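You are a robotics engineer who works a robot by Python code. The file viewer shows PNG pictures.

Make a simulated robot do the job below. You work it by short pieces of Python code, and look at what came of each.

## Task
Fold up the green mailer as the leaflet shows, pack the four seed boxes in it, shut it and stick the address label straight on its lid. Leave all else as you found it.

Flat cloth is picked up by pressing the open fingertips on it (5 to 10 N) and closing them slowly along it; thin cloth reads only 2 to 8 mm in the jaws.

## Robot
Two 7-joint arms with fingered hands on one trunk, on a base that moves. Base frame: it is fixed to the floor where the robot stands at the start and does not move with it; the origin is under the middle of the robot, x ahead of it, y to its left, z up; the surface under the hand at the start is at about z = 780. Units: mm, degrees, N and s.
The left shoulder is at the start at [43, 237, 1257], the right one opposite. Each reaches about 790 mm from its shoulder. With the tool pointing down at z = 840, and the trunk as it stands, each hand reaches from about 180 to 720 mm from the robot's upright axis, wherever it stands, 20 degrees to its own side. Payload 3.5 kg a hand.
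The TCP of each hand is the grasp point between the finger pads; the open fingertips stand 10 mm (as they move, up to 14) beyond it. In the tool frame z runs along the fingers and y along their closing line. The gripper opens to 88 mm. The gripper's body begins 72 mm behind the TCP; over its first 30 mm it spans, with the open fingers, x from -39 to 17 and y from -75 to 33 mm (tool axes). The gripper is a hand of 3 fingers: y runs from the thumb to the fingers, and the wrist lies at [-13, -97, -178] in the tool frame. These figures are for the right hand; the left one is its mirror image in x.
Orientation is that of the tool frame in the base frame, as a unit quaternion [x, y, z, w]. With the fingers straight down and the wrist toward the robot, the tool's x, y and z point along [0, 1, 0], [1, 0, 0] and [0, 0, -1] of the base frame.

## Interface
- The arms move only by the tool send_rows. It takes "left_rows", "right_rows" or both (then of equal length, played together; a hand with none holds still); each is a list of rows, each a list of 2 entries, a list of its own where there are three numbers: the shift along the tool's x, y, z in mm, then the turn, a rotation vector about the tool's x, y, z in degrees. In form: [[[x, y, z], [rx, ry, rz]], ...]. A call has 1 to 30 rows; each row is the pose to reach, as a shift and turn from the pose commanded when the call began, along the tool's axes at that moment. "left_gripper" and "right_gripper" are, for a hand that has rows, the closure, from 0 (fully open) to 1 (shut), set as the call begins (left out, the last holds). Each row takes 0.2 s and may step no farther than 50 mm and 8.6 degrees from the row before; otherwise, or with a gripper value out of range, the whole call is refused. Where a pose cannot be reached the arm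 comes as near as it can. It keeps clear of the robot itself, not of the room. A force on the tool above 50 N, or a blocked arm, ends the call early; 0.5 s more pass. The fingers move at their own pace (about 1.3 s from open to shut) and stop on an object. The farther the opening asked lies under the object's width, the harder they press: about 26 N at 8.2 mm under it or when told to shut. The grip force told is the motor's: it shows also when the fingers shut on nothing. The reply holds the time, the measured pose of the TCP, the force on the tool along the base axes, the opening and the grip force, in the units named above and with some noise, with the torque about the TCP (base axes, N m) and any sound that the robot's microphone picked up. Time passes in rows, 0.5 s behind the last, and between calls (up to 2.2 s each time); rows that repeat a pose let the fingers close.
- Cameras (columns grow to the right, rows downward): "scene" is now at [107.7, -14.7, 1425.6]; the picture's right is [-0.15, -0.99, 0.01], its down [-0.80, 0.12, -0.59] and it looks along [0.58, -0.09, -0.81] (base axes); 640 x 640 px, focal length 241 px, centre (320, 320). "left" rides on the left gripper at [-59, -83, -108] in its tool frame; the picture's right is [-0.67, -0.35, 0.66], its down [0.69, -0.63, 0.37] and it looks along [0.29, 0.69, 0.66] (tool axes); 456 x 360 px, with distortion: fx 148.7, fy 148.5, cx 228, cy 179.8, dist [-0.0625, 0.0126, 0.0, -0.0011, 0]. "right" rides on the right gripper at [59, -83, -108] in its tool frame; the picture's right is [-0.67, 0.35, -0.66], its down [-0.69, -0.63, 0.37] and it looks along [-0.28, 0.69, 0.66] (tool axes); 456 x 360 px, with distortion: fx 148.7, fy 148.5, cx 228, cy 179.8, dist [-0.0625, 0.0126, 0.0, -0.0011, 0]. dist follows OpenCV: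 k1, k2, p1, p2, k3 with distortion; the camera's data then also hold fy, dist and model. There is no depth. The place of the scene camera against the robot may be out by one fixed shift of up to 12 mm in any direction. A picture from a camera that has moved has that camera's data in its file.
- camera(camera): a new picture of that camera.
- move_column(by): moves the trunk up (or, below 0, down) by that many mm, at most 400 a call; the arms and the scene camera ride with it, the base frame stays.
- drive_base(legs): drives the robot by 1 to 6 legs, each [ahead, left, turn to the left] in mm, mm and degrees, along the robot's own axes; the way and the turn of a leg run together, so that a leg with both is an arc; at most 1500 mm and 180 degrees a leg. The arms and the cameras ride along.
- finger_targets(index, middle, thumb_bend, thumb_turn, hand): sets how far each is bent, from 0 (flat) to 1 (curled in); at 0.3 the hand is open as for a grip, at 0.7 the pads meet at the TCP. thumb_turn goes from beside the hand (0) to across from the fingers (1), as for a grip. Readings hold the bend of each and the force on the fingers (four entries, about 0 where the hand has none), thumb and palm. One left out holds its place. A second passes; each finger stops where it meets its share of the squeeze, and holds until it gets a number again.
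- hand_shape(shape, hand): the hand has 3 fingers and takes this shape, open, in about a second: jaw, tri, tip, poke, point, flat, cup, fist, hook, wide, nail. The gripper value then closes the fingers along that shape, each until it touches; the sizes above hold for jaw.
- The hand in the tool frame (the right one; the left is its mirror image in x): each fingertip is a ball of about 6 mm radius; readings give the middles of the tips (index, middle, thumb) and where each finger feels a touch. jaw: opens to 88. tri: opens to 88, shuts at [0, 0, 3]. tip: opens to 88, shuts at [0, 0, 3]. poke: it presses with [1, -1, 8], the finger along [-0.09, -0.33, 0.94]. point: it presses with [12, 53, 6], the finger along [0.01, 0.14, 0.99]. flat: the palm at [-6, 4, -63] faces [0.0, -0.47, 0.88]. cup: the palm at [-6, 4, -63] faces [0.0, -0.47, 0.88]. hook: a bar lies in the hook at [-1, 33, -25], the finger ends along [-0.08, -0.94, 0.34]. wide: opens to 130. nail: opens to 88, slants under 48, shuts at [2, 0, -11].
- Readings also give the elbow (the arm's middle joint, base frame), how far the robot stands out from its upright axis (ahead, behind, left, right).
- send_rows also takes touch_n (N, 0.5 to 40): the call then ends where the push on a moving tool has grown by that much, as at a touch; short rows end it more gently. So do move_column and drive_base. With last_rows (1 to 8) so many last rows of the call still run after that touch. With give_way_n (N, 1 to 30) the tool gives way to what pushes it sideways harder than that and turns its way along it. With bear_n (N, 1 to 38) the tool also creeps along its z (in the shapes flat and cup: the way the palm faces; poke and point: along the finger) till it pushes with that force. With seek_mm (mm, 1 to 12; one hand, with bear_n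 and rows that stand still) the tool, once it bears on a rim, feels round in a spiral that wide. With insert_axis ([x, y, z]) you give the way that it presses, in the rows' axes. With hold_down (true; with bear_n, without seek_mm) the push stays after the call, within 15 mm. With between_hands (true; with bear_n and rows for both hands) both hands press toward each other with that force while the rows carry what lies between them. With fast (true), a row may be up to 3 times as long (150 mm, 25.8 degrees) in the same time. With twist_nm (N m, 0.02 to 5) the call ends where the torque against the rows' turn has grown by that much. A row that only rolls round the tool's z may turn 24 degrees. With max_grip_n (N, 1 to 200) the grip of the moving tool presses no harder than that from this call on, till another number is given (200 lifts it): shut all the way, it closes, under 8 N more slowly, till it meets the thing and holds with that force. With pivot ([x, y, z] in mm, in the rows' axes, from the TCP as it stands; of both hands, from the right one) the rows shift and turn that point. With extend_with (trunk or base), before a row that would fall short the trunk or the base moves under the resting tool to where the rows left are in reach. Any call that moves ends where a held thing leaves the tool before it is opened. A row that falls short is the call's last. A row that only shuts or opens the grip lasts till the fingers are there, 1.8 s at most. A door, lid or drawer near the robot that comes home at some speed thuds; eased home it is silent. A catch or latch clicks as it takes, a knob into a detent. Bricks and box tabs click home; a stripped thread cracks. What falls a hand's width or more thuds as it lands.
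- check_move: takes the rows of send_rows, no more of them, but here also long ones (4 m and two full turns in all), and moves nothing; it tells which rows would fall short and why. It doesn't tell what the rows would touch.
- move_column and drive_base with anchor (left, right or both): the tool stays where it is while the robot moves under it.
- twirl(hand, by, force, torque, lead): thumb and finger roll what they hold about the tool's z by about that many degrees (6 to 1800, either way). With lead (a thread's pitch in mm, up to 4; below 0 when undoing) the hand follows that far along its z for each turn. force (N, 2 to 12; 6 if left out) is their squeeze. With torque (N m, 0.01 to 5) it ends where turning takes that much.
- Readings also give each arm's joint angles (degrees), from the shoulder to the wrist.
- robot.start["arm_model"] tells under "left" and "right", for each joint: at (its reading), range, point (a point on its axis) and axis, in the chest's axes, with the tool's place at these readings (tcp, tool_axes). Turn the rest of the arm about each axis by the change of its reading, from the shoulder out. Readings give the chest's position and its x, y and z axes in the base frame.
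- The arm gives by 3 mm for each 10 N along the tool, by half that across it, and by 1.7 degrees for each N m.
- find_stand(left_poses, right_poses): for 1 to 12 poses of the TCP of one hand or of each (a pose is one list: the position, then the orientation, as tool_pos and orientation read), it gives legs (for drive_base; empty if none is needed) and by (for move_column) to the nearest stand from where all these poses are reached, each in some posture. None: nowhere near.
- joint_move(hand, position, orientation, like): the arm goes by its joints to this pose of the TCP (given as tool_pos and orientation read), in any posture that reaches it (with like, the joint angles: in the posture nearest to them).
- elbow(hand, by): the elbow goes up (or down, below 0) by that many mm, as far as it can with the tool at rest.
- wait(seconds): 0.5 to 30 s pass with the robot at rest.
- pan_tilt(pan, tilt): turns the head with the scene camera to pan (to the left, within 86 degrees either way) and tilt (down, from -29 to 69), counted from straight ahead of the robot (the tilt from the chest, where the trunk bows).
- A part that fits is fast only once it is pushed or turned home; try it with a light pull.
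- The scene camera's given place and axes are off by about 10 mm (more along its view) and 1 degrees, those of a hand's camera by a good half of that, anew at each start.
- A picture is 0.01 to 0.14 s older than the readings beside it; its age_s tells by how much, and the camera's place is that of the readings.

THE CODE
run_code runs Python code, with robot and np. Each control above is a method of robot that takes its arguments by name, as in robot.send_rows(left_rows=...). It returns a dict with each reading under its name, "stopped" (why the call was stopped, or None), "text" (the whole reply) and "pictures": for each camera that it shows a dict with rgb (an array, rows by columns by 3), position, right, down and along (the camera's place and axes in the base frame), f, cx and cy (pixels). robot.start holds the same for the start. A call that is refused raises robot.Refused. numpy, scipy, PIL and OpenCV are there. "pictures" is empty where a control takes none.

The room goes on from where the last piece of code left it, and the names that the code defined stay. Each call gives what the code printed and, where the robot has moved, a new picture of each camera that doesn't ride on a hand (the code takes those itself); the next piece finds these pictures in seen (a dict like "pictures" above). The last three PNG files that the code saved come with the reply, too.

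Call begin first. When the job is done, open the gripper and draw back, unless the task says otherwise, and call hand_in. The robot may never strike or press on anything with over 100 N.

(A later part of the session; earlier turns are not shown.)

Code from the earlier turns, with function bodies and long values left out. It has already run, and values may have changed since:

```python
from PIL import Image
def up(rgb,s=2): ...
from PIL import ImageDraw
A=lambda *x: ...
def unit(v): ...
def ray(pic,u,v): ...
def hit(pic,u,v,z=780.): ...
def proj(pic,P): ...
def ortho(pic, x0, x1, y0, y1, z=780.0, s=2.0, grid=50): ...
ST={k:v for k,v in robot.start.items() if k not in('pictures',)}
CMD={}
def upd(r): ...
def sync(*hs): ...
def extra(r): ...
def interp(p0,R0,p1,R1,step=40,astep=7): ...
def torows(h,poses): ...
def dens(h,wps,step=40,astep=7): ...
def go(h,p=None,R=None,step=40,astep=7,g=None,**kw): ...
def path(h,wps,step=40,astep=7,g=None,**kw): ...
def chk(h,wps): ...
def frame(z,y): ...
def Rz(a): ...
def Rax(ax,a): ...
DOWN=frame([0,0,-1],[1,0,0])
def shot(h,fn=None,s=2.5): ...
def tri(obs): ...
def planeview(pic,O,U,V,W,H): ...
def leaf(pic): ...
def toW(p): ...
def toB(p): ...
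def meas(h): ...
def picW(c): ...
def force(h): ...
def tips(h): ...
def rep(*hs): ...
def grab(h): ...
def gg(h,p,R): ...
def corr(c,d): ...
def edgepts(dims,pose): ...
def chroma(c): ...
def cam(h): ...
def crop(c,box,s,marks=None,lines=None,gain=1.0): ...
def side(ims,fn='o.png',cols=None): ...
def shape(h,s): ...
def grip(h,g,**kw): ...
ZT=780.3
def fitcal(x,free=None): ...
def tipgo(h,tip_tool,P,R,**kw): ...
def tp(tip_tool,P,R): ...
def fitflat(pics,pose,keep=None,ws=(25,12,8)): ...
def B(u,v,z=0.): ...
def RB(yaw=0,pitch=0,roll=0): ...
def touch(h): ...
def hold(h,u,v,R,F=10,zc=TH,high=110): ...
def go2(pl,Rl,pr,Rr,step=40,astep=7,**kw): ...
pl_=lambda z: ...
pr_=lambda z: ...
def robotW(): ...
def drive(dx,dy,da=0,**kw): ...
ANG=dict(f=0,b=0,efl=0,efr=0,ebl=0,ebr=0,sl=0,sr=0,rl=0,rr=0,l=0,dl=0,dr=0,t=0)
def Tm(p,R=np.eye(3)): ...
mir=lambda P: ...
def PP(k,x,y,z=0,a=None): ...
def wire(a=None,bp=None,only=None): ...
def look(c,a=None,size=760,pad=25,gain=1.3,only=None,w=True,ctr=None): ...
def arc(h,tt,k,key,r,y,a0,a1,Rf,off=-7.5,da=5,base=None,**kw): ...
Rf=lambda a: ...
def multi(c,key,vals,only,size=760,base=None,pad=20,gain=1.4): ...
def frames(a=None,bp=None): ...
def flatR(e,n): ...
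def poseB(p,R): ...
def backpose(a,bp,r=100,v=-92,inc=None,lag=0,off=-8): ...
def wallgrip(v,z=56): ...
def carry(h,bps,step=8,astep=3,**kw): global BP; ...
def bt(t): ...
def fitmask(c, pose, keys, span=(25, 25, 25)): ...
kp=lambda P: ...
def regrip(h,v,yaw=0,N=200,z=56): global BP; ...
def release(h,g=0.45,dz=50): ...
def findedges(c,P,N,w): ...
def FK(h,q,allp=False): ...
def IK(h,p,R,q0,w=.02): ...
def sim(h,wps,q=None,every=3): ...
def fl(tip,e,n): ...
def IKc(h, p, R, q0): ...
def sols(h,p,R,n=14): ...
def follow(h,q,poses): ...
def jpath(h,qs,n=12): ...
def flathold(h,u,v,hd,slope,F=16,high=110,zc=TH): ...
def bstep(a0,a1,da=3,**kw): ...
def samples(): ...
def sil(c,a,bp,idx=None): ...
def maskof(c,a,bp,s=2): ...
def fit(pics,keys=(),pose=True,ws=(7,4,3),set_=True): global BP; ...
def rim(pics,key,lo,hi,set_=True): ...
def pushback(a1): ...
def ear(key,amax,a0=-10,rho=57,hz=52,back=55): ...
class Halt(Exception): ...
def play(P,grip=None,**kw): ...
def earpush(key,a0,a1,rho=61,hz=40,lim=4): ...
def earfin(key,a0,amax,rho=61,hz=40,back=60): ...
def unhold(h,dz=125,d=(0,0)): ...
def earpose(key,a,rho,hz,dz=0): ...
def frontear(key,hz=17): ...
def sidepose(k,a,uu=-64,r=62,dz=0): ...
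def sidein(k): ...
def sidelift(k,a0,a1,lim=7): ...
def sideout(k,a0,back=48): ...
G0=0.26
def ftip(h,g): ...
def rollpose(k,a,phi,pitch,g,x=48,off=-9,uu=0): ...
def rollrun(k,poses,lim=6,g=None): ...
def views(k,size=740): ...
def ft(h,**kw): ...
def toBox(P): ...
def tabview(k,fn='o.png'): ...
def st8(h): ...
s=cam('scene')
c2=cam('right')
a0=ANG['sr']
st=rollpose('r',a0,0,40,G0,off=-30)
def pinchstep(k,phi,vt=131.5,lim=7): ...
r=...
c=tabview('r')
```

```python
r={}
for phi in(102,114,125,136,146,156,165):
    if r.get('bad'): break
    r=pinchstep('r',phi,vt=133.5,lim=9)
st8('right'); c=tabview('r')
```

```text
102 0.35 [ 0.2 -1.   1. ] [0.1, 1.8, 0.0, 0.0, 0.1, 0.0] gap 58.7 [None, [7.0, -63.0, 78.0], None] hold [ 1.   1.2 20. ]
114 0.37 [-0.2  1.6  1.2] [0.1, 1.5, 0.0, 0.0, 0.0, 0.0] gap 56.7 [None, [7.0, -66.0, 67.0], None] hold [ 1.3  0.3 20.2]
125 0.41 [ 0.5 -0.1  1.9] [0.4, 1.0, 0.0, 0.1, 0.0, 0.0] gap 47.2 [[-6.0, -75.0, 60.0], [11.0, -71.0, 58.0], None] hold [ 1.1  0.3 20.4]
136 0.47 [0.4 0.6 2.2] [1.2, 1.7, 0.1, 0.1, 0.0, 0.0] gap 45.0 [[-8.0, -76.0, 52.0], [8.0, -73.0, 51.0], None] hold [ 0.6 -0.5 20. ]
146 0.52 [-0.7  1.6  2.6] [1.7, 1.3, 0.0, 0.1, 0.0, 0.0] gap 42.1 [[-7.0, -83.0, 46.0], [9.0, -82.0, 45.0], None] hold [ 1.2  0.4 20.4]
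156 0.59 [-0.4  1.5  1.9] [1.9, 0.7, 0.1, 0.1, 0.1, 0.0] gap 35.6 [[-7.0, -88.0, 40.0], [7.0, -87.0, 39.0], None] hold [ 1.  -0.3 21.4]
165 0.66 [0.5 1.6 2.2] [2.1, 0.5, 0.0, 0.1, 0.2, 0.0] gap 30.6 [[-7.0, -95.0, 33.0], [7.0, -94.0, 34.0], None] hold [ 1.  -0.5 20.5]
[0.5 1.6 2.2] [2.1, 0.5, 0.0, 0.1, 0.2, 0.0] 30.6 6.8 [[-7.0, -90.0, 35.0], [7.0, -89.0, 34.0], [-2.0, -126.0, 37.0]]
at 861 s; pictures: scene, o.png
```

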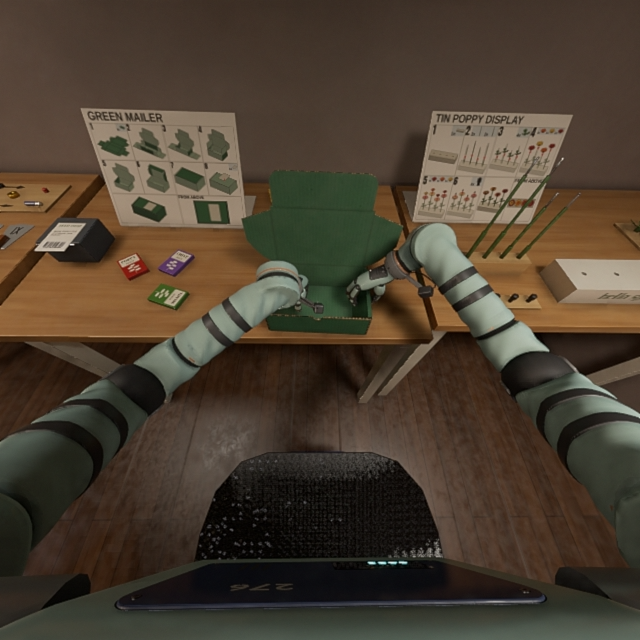

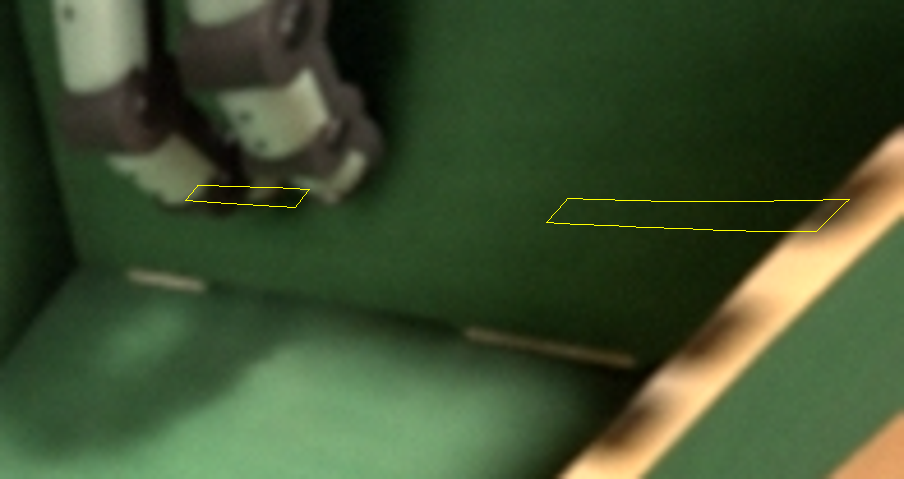

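```python
print(toBox(CMD['right'][0]).round(1))
go('right',B(0,-112.5,32),RB(90,0),step=3,touch_n=9)
r=play({'right':[CMD['right']]*10},grip={'right':1.0},max_grip_n=200); st8('right')
if ST['right_finger_gap']>9:
    ft('right',index=0.72,middle=0.72)
    r=play({'right':[CMD['right']]*10},grip={'right':1.0},max_grip_n=200); st8('right')
c=tabview('r')
```

```text
[  -2.  -112.6   38. ]
   >> stopped in row 3 (right hand): the held thing left the tool; the commanded pose is now the measured one
[-1.  -5.5  0.7] [12.0, 4.4, 0.1, 0.0, 21.8, 0.1] 19.8 25.9 [[-5.0, -96.0, 30.0], [9.0, -97.0, 31.0], [0.0, -123.0, 30.0]]
[ 0.6 -5.9  3. ] [8.0, 9.0, 0.0, 0.0, 20.2, 0.1] 13.3 18.9 [0.59, 0.6, 0.63, 1.0] [[-7.0, -98.0, 29.0], [9.0, -98.0, 29.0], [1.0, -124.0, 31.0]]
[ 3.3 -5.7 -0.2] [14.5, 5.3, 0.0, 0.0, 24.8, 0.0] 5.8 26.3 [[-7.0, -108.0, 30.0], [10.0, -107.0, 31.0], [0.0, -122.0, 31.0]]
at 868 s; pictures: scene, o.png
```

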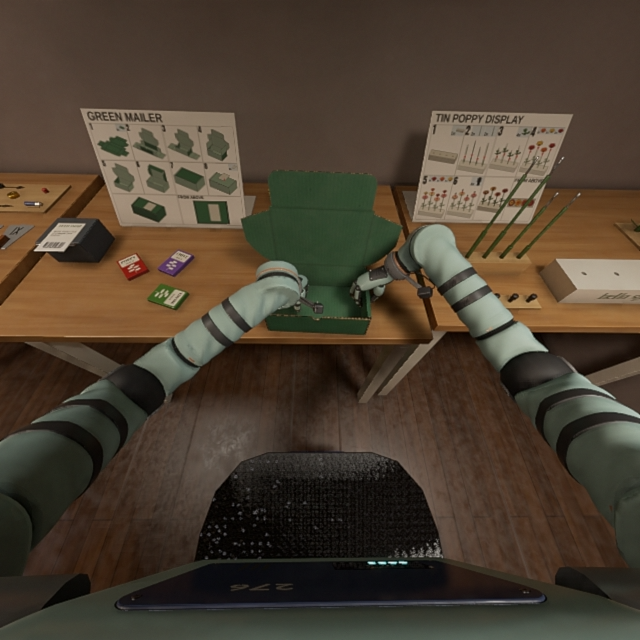

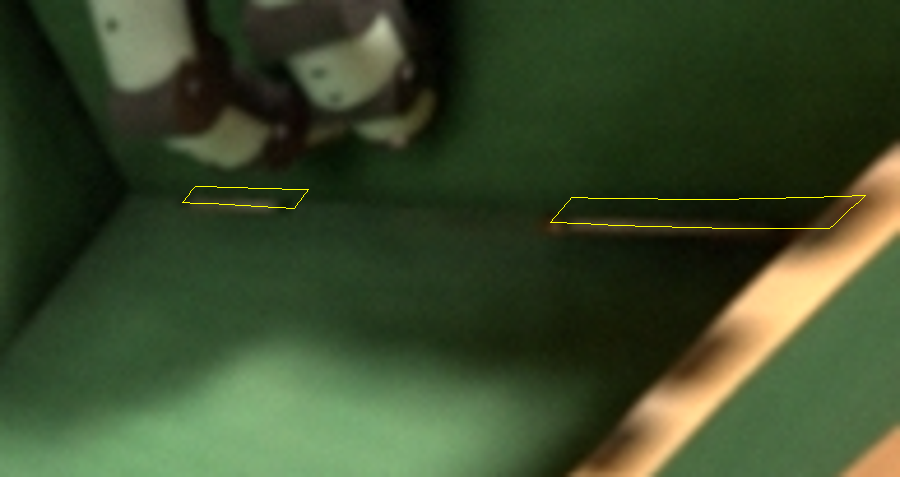

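```python
sync('right')
play({'right':[CMD['right']]*5},grip={'right':0.5}); st8('right')
go('right',CMD['right'][0]+[0,0,100],step=15)
ANG.update(sr=90,rr=180,efl=90,efr=90,ebl=90,ebr=90)
unhold('left',dz=140)
go2(B(-60,150,150),RB(-35),B(-60,-150,150),RB(35))
s=cam('scene'); c=cam('left'); c2=cam('right'); fit([s,c,c2],['b']); rim([s,c,c2],'f',80,100)
side([look(s,size=620,w=False),look(c2,size=620,w=False,only=['base','sl','sr'],gain=1.8),look(c,size=620,w=False,only=['base','sl','sr'],gain=1.8)],'a.png')
```

```text
>> heard: click, click, click, click
[-0.6  0.1 -0.5] [0.0, 0.0, 0.0, 0.0, 0.0, 0.0] 41.4 0.1 [[-4.0, -87.0, 29.0], [9.0, -85.0, 29.0], [0.0, -143.0, 30.0]]
   !! left off by 9.6 [-0.4  0.2 -9.6]
fit [390.6  43.3  -2.6] {'b': 87.0} sd [0.2 0.2 0.1 0.1] n [170, 132, 146] med 0.59
rim f 89.0 [(87.5, 0.07), (89.5, 0.062), (89.0, 0.071)]
at 880 s; pictures: scene, a.png
```

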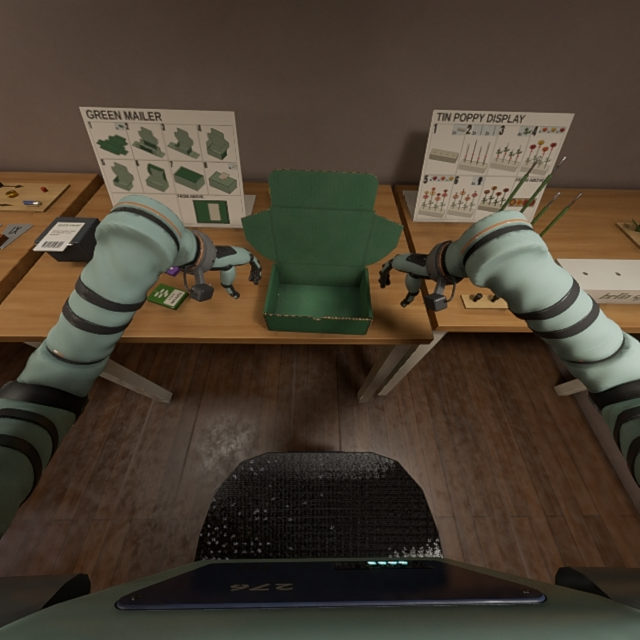

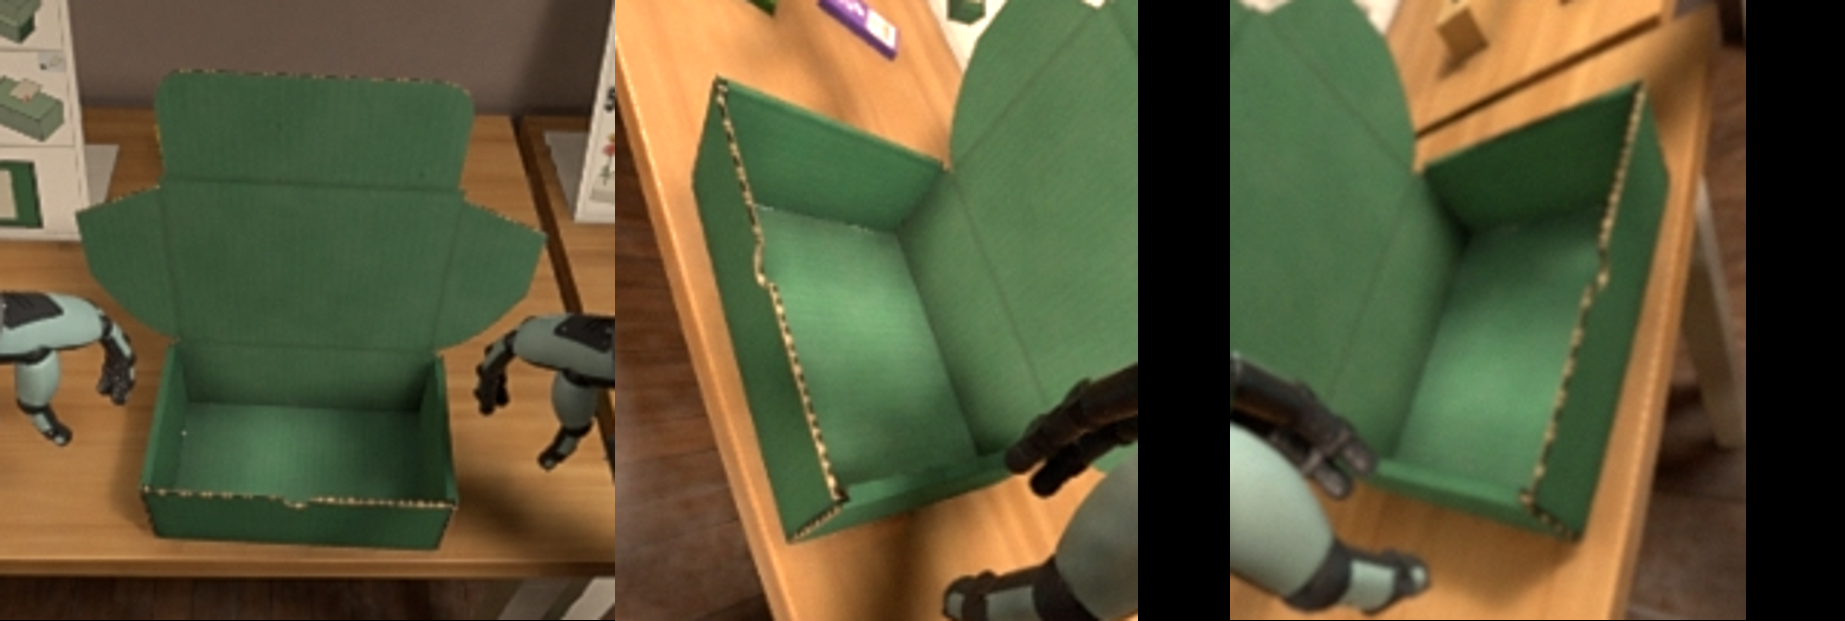

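```python
go2([300,330,960],Rz(-15)@DOWN,[220,-100,1000],Rz(15)@DOWN,grip={'left':0.,'right':0.})
drive(0,130)
rep()
s=cam('scene')
go('left',[480,600,900],Rz(-10)@DOWN)
c=cam('left')
side([ortho(s,330,830,330,830,z=ZT+16,s=1.6),ortho(c,330,830,330,830,z=ZT+16,s=1.6)])
```

```text
>> right hand out of reach, approached as far as the arm can: row 4 (row 4: joint 4 at its end (1 is at the shoulder); short by 31.0 mm and 4.0 degrees)
Traceback (most recent call last):
  File "code91", line 2, in <module>
    go2([300,330,960],Rz(-15)@DOWN,[220,-100,1000],Rz(15)@DOWN,grip={'left':0.,'right':0.})
    ~~~^^^^^^^^^^^^^^^^^^^^^^^^^^^^^^^^^^^^^^^^^^^^^^^^^^^^^^^^^^^^^^^^^^^^^^^^^^^^^^^^^^^^
  File "code23", line 12, in go2
    return play({'left':lin('left',pl,Rl),'right':lin('right',pr,Rr)},**kw)
  File "code61", line 9, in play
    raise Halt(r['stopped'] or 'out of reach')
Halt: out of reach
at 881 s; pictures: scene
```

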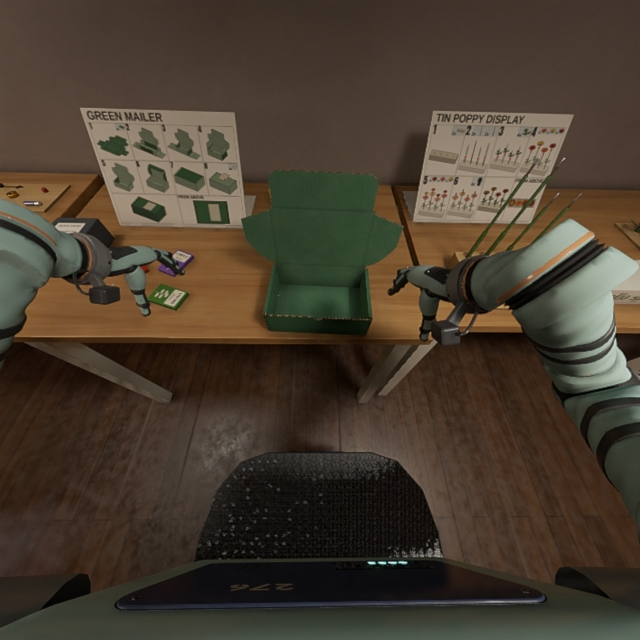

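```python
sync()
drive(0,130)
s=cam('scene')
go('left',[470,600,900],Rz(-10)@DOWN)
c=cam('left')
side([ortho(s,330,830,330,830,z=ZT+16,s=1.5),ortho(c,330,830,330,830,z=ZT+16,s=1.5)])
go('left',[250,520,900],Rz(-100)@Rax([0,1,0],-20)@DOWN)
c3=cam('left')
ry=robotW()[0][1]
im=planeview(c3,A(400,ry,1200),A(-800,0,0),A(0,0,-1200),480,720); d=ImageDraw.Draw(im)
for z in range(0,1200,100): d.text((0,(1200-z)*.6-5),str(z),fill=(255,255,0)); d.line([(25,(1200-z)*.6),(35,(1200-z)*.6)],fill=(255,255,0))
for x_ in range(-400,400,100): d.line([((400-x_)*.6,0),((400-x_)*.6,720)],fill=(255,255,0)); d.text(((400-x_)*.6+2,0),str(x_),fill=(255,255,0))
side([im,up(c3['rgb'],2)],'a.png')
```

```text
robot (array([-141.6,  171.6]), -0.4)
   !! left off by 3.2 [ 1.6 -2.2  1.7]
at 892 s; pictures: scene, o.png, a.png
```

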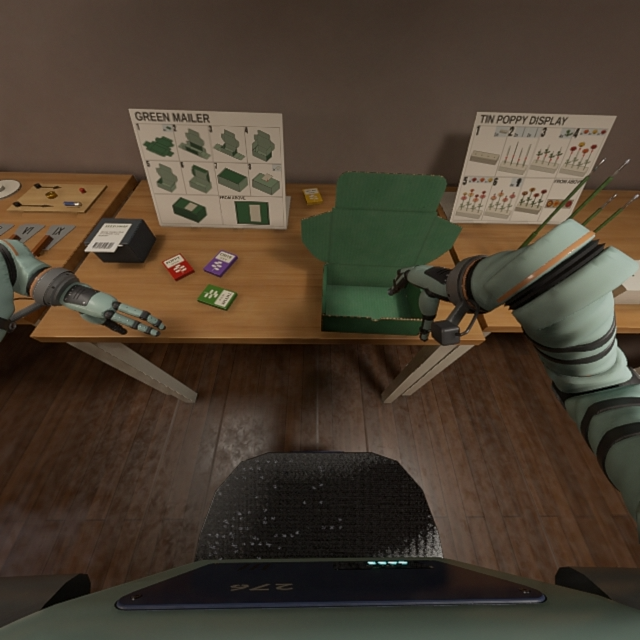

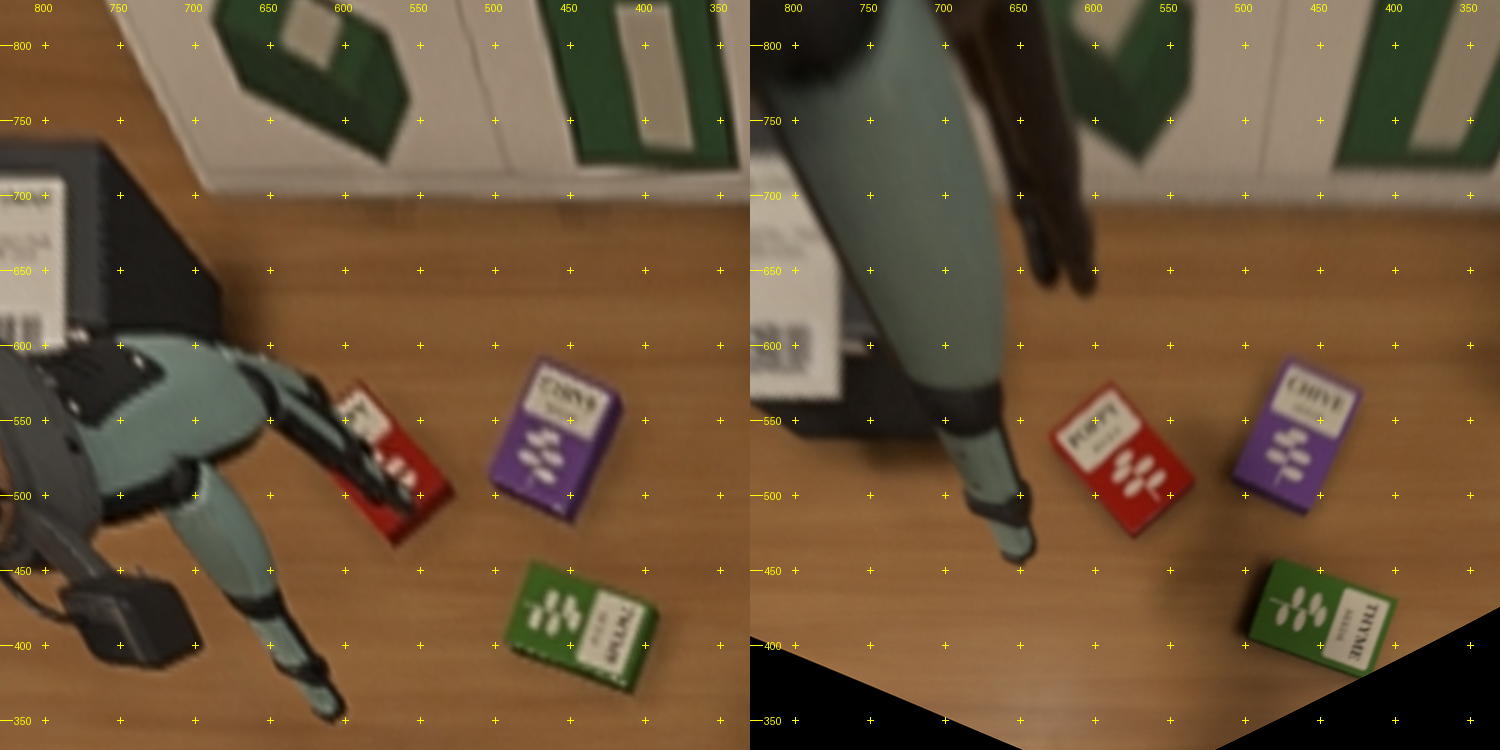

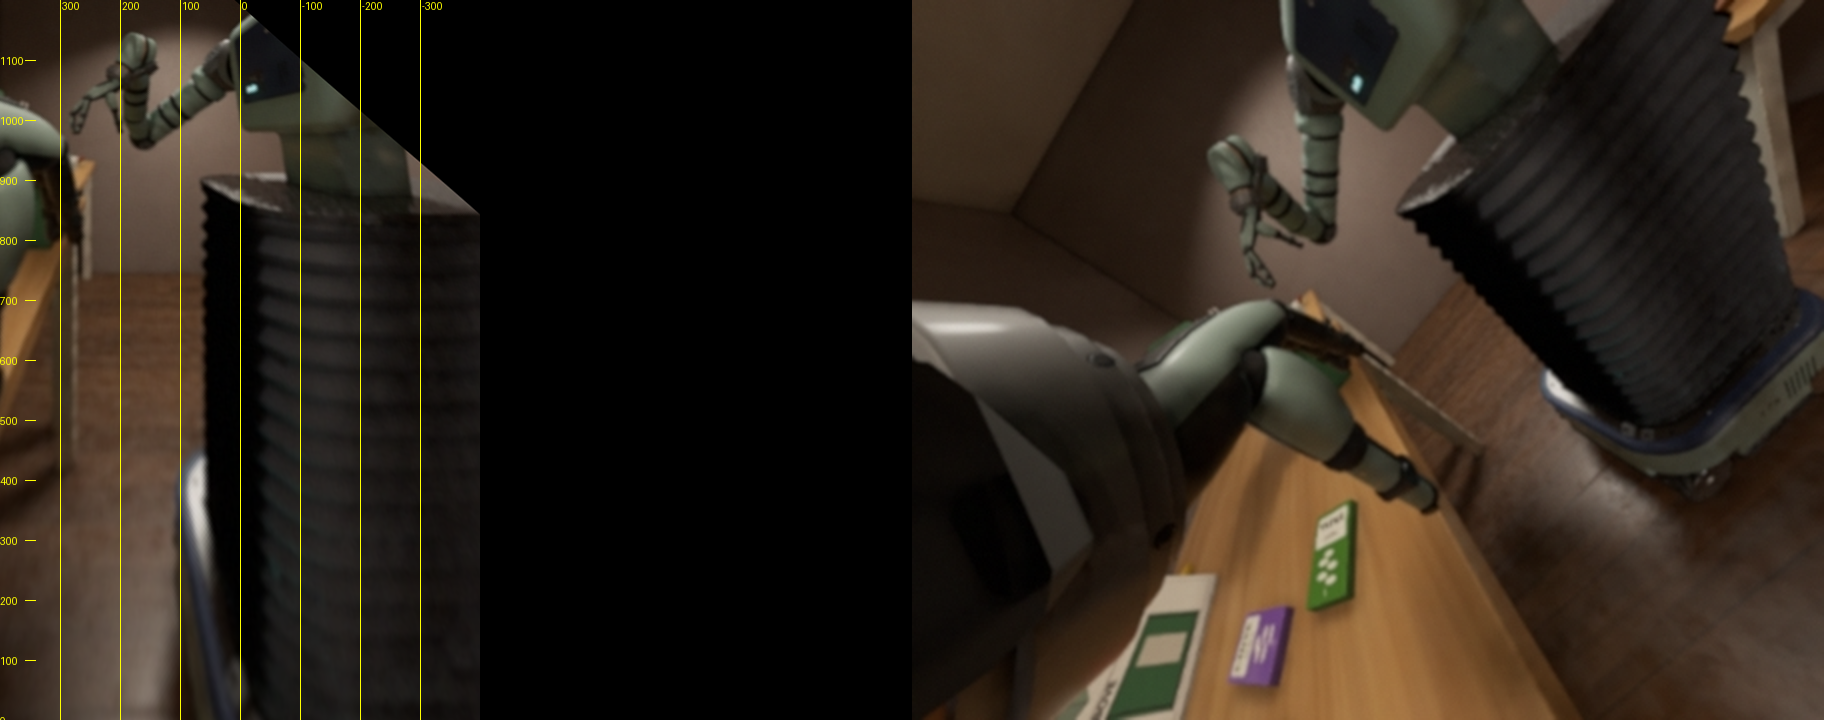

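```python
go('right',[200,-230,960],Rz(10)@DOWN)
go('left',[280,450,930],Rz(-20)@DOWN)
drive(150,30,0.4)
upd(robot.pan_tilt(pan=8,tilt=54))
s=cam('scene'); fit([s],['b'])
def pick(h,xy,yaw,pitch=0,g0=0.17,N=9):
    R=Rz(yaw)@Rax([0,1,0],-pitch)@DOWN
    go(h,[xy[0],xy[1],ZT+95],R,g=g0)
    go(h,[xy[0],xy[1],ZT+42],R,step=20); sync(h)
    c=cam(h); return c,R
def pick2(h,xy,R,N=9):
    go(h,[xy[0],xy[1],ZT+22],R,step=10)
    go(h,[xy[0],xy[1],ZT+4],R,step=1.5,touch_n=2)
    print('touch z',(meas(h)[0][2]-ZT).round(1),tips(h)[:,2].round(1)-ZT)
    go(h,CMD[h][0]+[0,0,.7])
    play({h:[CMD[h]]*6},grip={h:1.0},max_grip_n=N)
    print('gap',ST[h+'_finger_gap'],ST[h+'_grip_force'],ST[h+'_finger forces'])
    sync(h); go(h,CMD[h][0]+[0,0,30],step=6)
    print('gap',ST[h+'_finger_gap'],ST[h+'_grip_force'],force(h).round(1))
def boxline(xy,yaw,z=12): return [[A(xy[0],xy[1],ZT+z)+Rz(yaw)@A(a*28,b*43,0) for a,b in((1,1),(1,-1),(-1,-1),(-1,1),(1,1))]]
def near(c,P,r=70,size=600,lines=None,marks=None,gain=1.4):
    u,v=proj(c,P)[0]; return crop(c,(u-r,v-r,u+r,v+r),size/(2*r),marks,lines,gain)
c,R=pick('left',(418,445),-18.3)
side([near(c,[418,445,ZT+12],lines=boxline((418,445),-18.3)),near(s,[418,445,ZT+12],r=40,lines=boxline((418,445),-18.3))])
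```

```text
>> right hand out of reach, approached as far as the arm can: row 1 (row 1: joint 4, 6 at its end (1 is at the shoulder); short by 31.0 mm and 1.0 degrees)
Traceback (most recent call last):
  File "code93", line 2, in <module>
    go('right',[200,-230,960],Rz(10)@DOWN)
    ~~^^^^^^^^^^^^^^^^^^^^^^^^^^^^^^^^^^^^
  File "code3", line 54, in go
    return play({h:dens(h,[(p,R)],step,astep)},grip=None if g is None else {h:g},**kw)
  File "code61", line 9, in play
    raise Halt(r['stopped'] or 'out of reach')
Halt: out of reach
at 896 s; pictures: scene
```

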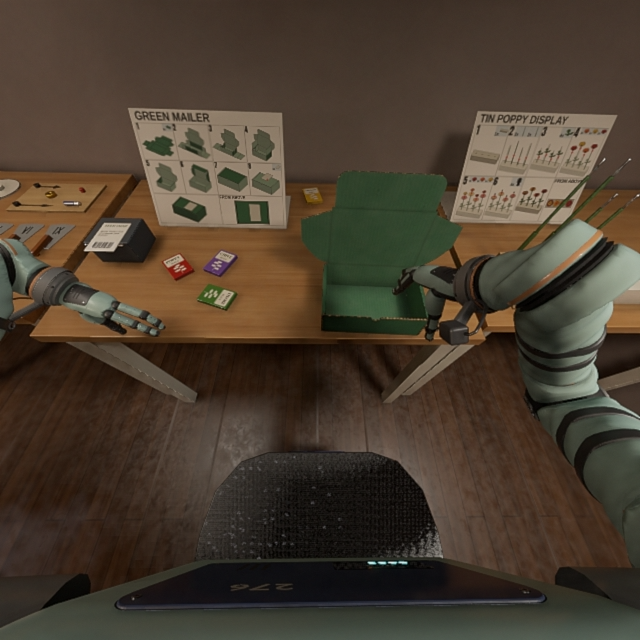

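```python
sync()
path('right',[([290,10,935],Rz(15)@DOWN),([290,-170,920],Rz(15)@DOWN),([210,-260,900],Rz(15)@DOWN)])
go('left',[290,450,920],Rz(-20)@DOWN)
drive(150,30,0.4)
upd(robot.pan_tilt(pan=8,tilt=54))
s=cam('scene'); fit([s],['b'])
def pick(h,xy,yaw,pitch=0,g0=0.17,N=9):
    R=Rz(yaw)@Rax([0,1,0],-pitch)@DOWN
    go(h,[xy[0],xy[1],ZT+95],R,g=g0)
    go(h,[xy[0],xy[1],ZT+42],R,step=20); sync(h)
    c=cam(h); return c,R
def pick2(h,xy,R,N=9):
    go(h,[xy[0],xy[1],ZT+22],R,step=10)
    go(h,[xy[0],xy[1],ZT+4],R,step=1.5,touch_n=2)
    print('touch z',(meas(h)[0][2]-ZT).round(1),(tips(h)[:,2]-ZT).round(1))
    go(h,CMD[h][0]+[0,0,.7])
    play({h:[CMD[h]]*6},grip={h:1.0},max_grip_n=N)
    print('gap',ST[h+'_finger_gap'],ST[h+'_grip_force'],ST[h+'_finger forces'])
    sync(h); go(h,CMD[h][0]+[0,0,30],step=6)
    print('gap',ST[h+'_finger_gap'],ST[h+'_grip_force'],force(h).round(1))
def boxline(xy,yaw,z=12): return [[A(xy[0],xy[1],ZT+z)+Rz(yaw)@A(a*28,b*43,0) for a,b in((1,1),(1,-1),(-1,-1),(-1,1),(1,1))]]
def near(c,P,r=70,size=600,lines=None,marks=None,gain=1.4):
    u,v=proj(c,P)[0]; return crop(c,(u-r,v-r,u+r,v+r),size/(2*r),marks,lines,gain)
c,R=pick('left',(418,445),-18.3)
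side([near(c,[418,445,ZT+12],lines=boxline((418,445),-18.3)),near(s,[418,445,ZT+12],r=40,lines=boxline((418,445),-18.3))])
```

```text
robot (array([ 11.2, 203.5]), 0.1)
fit [387.9  41.9  -2.8] {'b': 86.7} sd [0.3 0.3 0.2 0.1] n [195] med 0.56
at 910 s; pictures: scene, o.png
```

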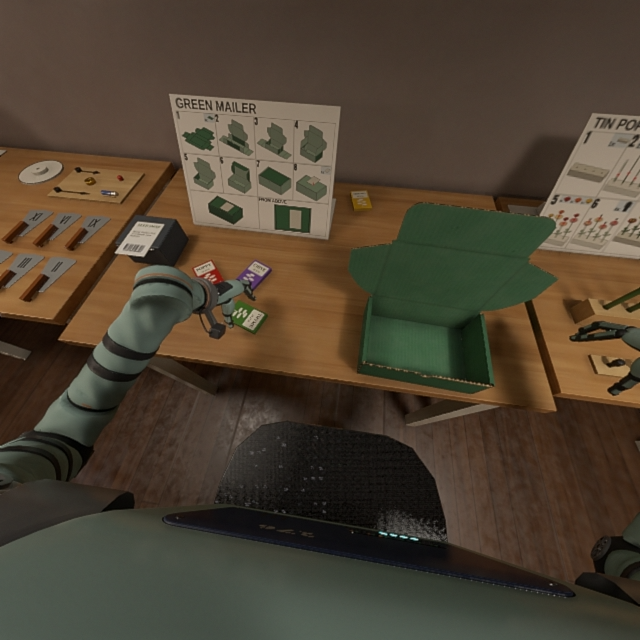

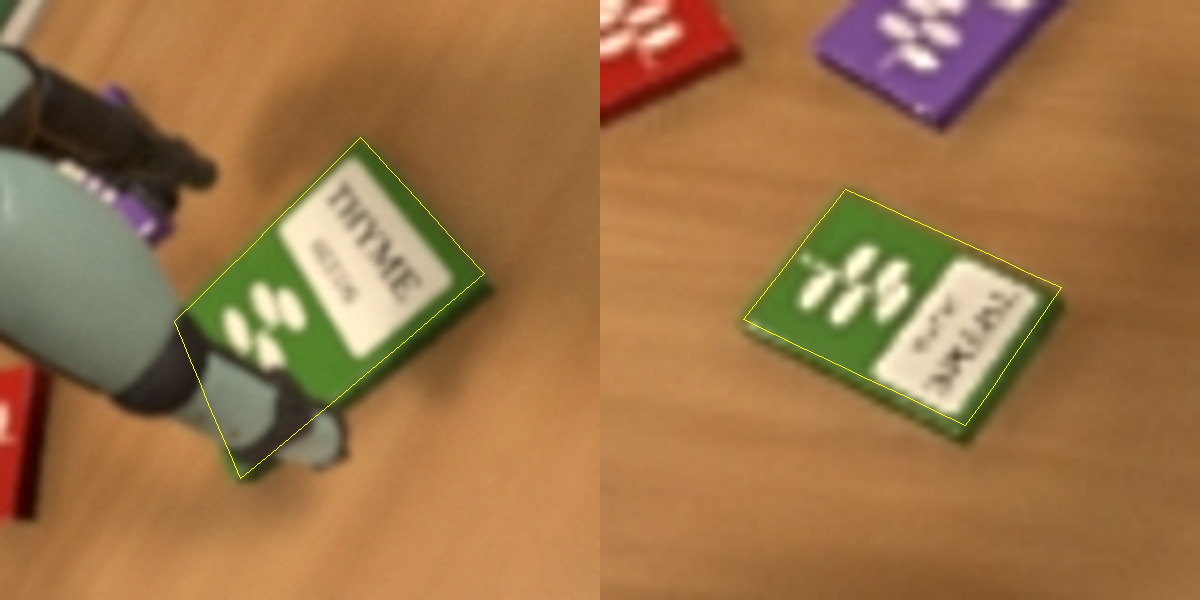

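```python
pick2('left',(418,445),R)
c=cam('left'); near(c,meas('left')[0],r=90).save('o.png')
```

```text
>> stopped in row 11 (left hand): the force on the tool changed by as much as was asked; the commanded pose now lies on the row's line, as far along as the tool got
touch z 9.5 [5.2 7.1 6.1]
gap 58.3 8.7 [0.6, 6.6, 0.1, 0.0, 7.0, 0.0]
gap 58.1 8.8 [-0.2 -0.5  0.2]
at 920 s; pictures: scene, o.png
```

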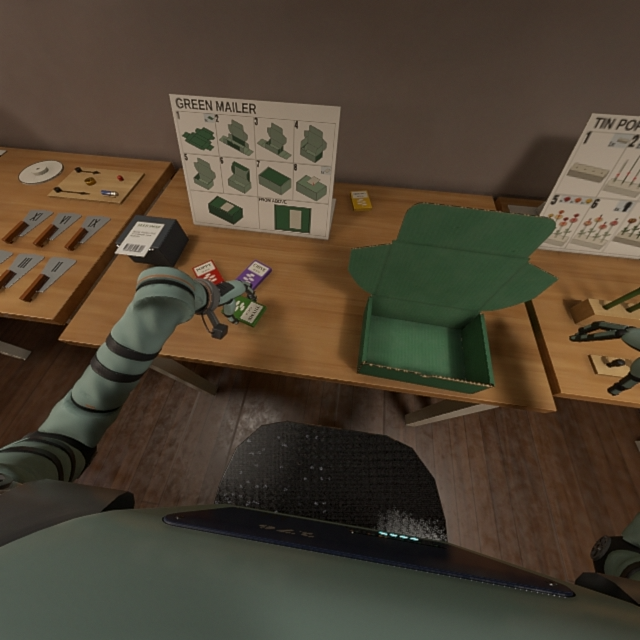

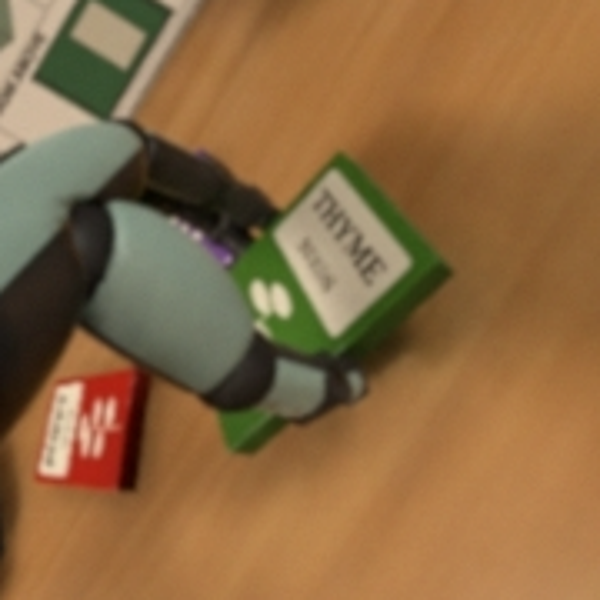

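```python
def place(h,v,zb,u=10):
    R=RB(0)
    go(h,[CMD[h][0][0],CMD[h][0][1],ZT+130],step=20)
    path(h,[(B(-15,200,130),R),(B(-10,v,130),R),(B(u,v,115),R)],step=25,astep=6)
    sync(h); print('gap',ST[h+'_finger_gap'],ST[h+'_finger forces'])
    r=go(h,B(u,v,zb+24),R,step=8,touch_n=2.5)
    if r.get('bad'): print('early touch',toBox(meas(h)[0])); return r
    r=go(h,B(u,v,zb+3),R,step=1.5,touch_n=1.8)
    print('down at',toBox(meas(h)[0]).round(1),force(h).round(1))
    play({h:[CMD[h]]*5},grip={h:0.17})
    go(h,CMD[h][0]+[0,0,25],step=6); sync(h)
    go(h,B(-5,v,135),R,step=20)
    s=cam('scene'); c=cam(h)
    side([look(s,size=650,w=False,only=['base','f','b','sl','sr'],gain=1.8),up(c['rgb'],1.6)])
    return {}
r=place('left',-44,3)
```

```text
gap 57.6 [0.7, 6.5, 0.1, 0.0, 7.1, 0.0]
   >> stopped in row 11 (left hand): the force on the tool changed by as much as was asked; the commanded pose now lies on the row's line, as far along as the tool got
down at [  9.5 -44.6  13.4] [ 0.2 -0.2 -0.2]
at 941 s; pictures: scene, o.png
```

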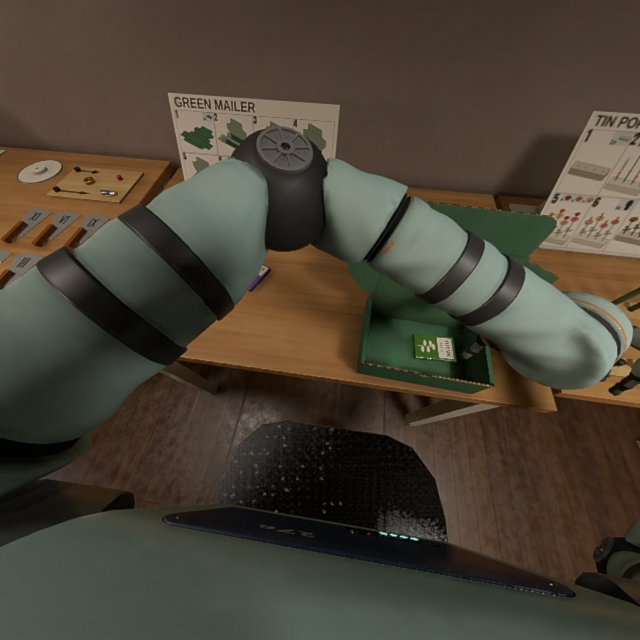

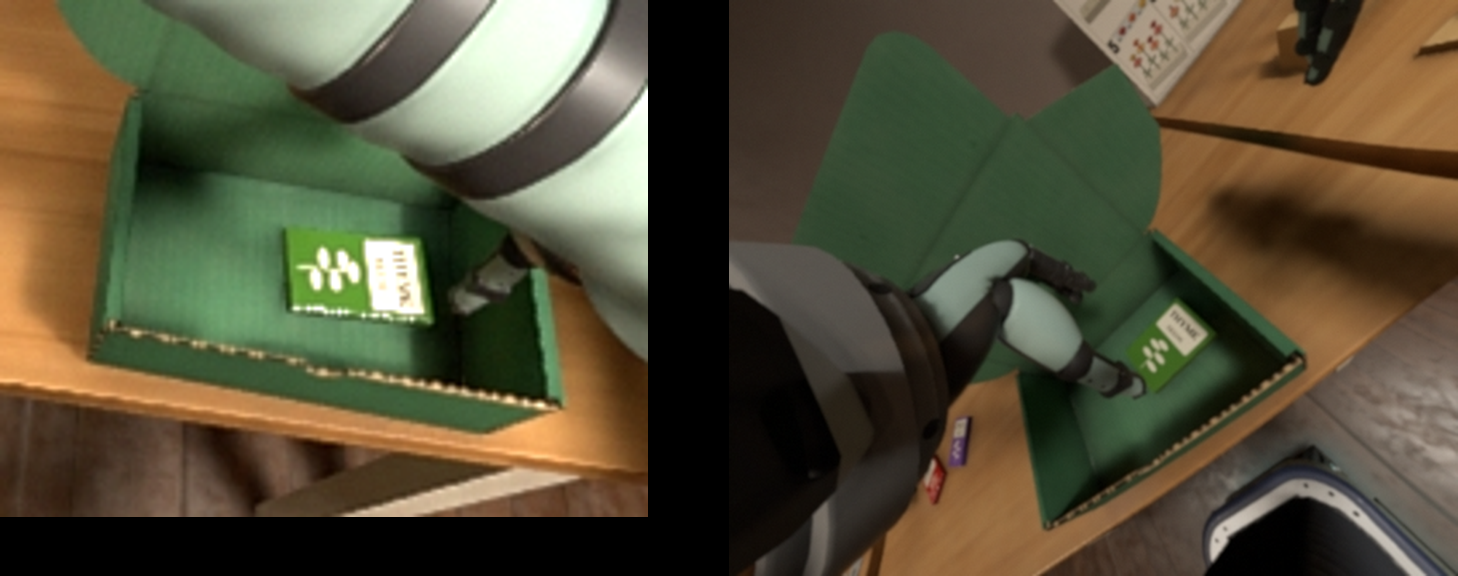

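```python
go('left',B(-15,250,140),RB(-10))
c,R=pick('left',(526.5,583),-50.2)
near(c,[526.5,583,ZT+12],lines=boxline((526.5,583),-50.2)+boxline((545,462.5),64.5),r=100,size=700).save('o.png')
```

```text
!! left off by 4.2 [ 2.3  0.8 -3.4]
at 950 s; pictures: scene, o.png
```

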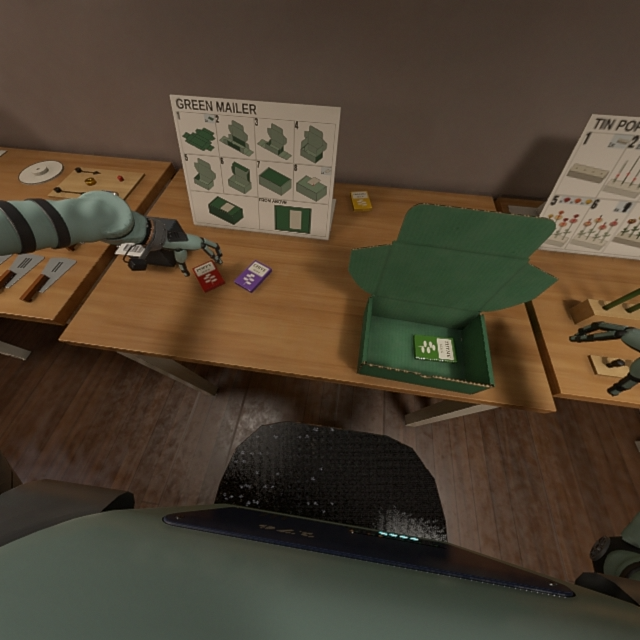

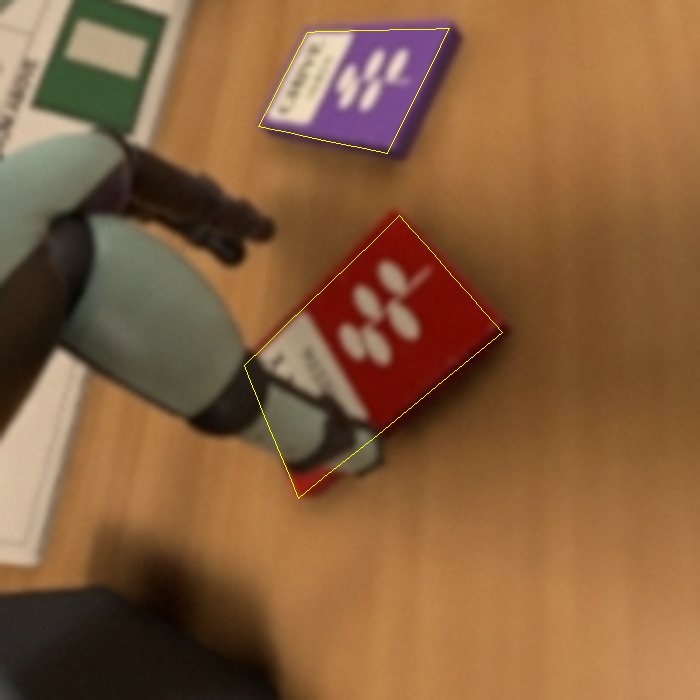

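```python
pick2('left',(527,581.5),R)
if 50<ST['left_finger_gap']<64: r=place('left',45,3)
```

```text
!! left off by 3.1 [-1.7 -1.3  2.3]
   >> stopped in row 12 (left hand): the force on the tool changed by as much as was asked; the commanded pose now lies on the row's line, as far along as the tool got
touch z 9.9 [7.2 7.7 6.6]
gap 52.3 9.0 [5.8, 2.9, 0.0, 0.1, 8.8, 0.0]
gap 52.3 9.1 [-0.7 -0.  -0.6]
   !! left off by 3.7 [-0.8  1.1 -3.4]
gap 51.7 [5.2, 3.2, 0.0, 0.1, 8.6, 0.0]
   >> stopped in row 8 (left hand): the force on the tool changed by as much as was asked; the commanded pose now lies on the row's line, as far along as the tool got
down at [10.1 44.7 18.2] [0.1 0.3 0.1]
at 979 s; pictures: scene, o.png
```

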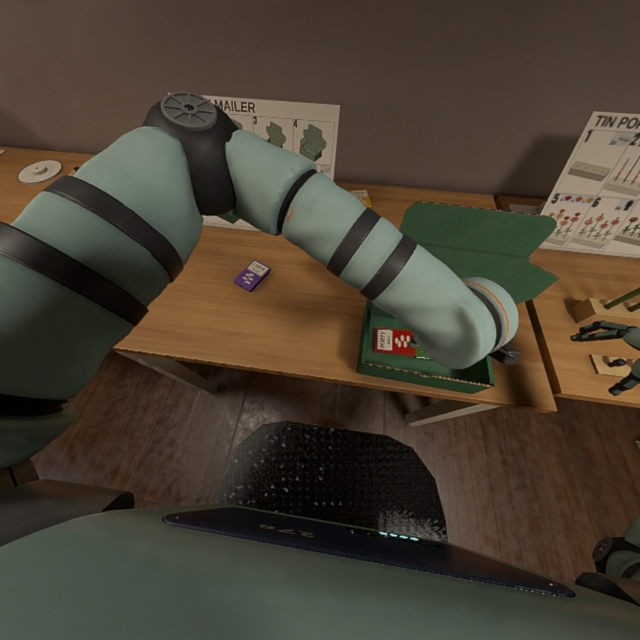

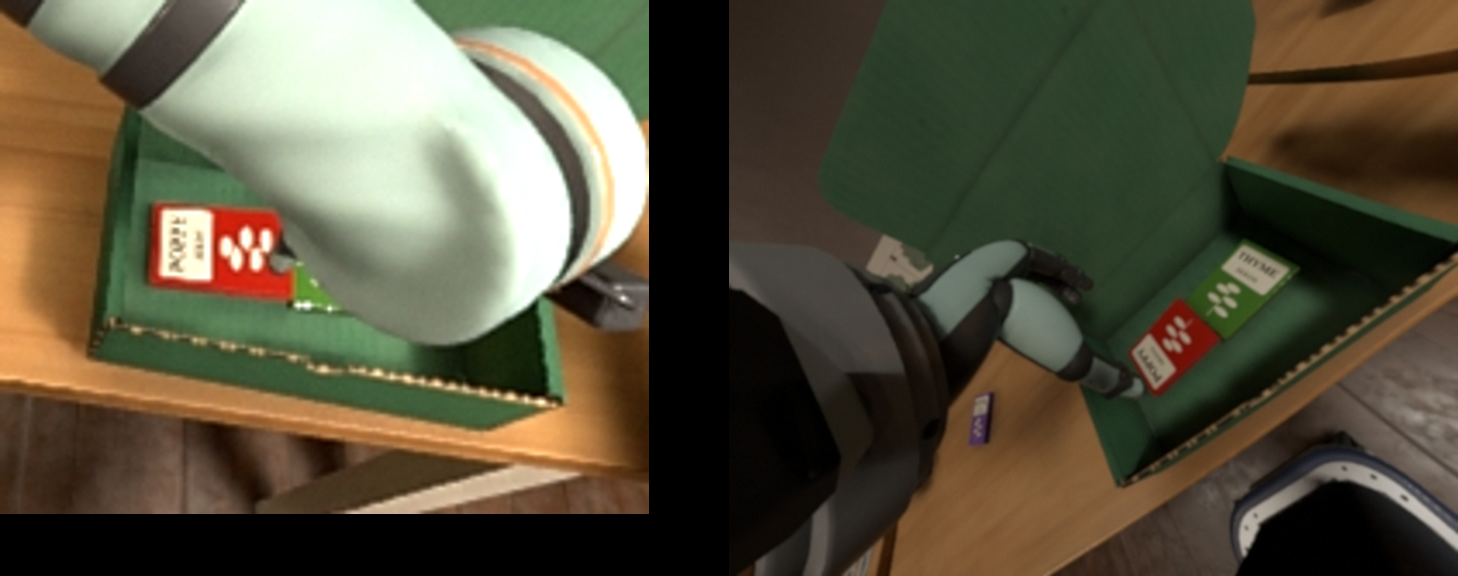

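```python
go('left',B(-15,150,135),RB(-50))
c=cam('left')
go('left',[480,400,930],Rz(-70)@DOWN)
s=cam('scene')
def boxortho(c,z,s=3.):
    return planeview(c,B(85,125,z),B(0,-250,0)-B(0,0,0),B(-170,0,0)-B(0,0,0),int(250*s),int(170*s))
side([Image.eval(boxortho(s,15),lambda v:min(255,int(v*1.7))),near(c,B(10,0,15),r=65,size=510,gain=2)])
r=chk('left',[([545,462.5,ZT+95],Rz(-115.5)@DOWN),([545,462.5,ZT+8],Rz(-115.5)@DOWN)])
```

```text
every row is in reach
left fingertips at the last pose, as now bent (base frame): [[551.0, -66.0, 784.0], [565.0, -72.0, 785.0], [598.0, 8.0, 786.0]]
at 986 s; pictures: scene, o.png
```

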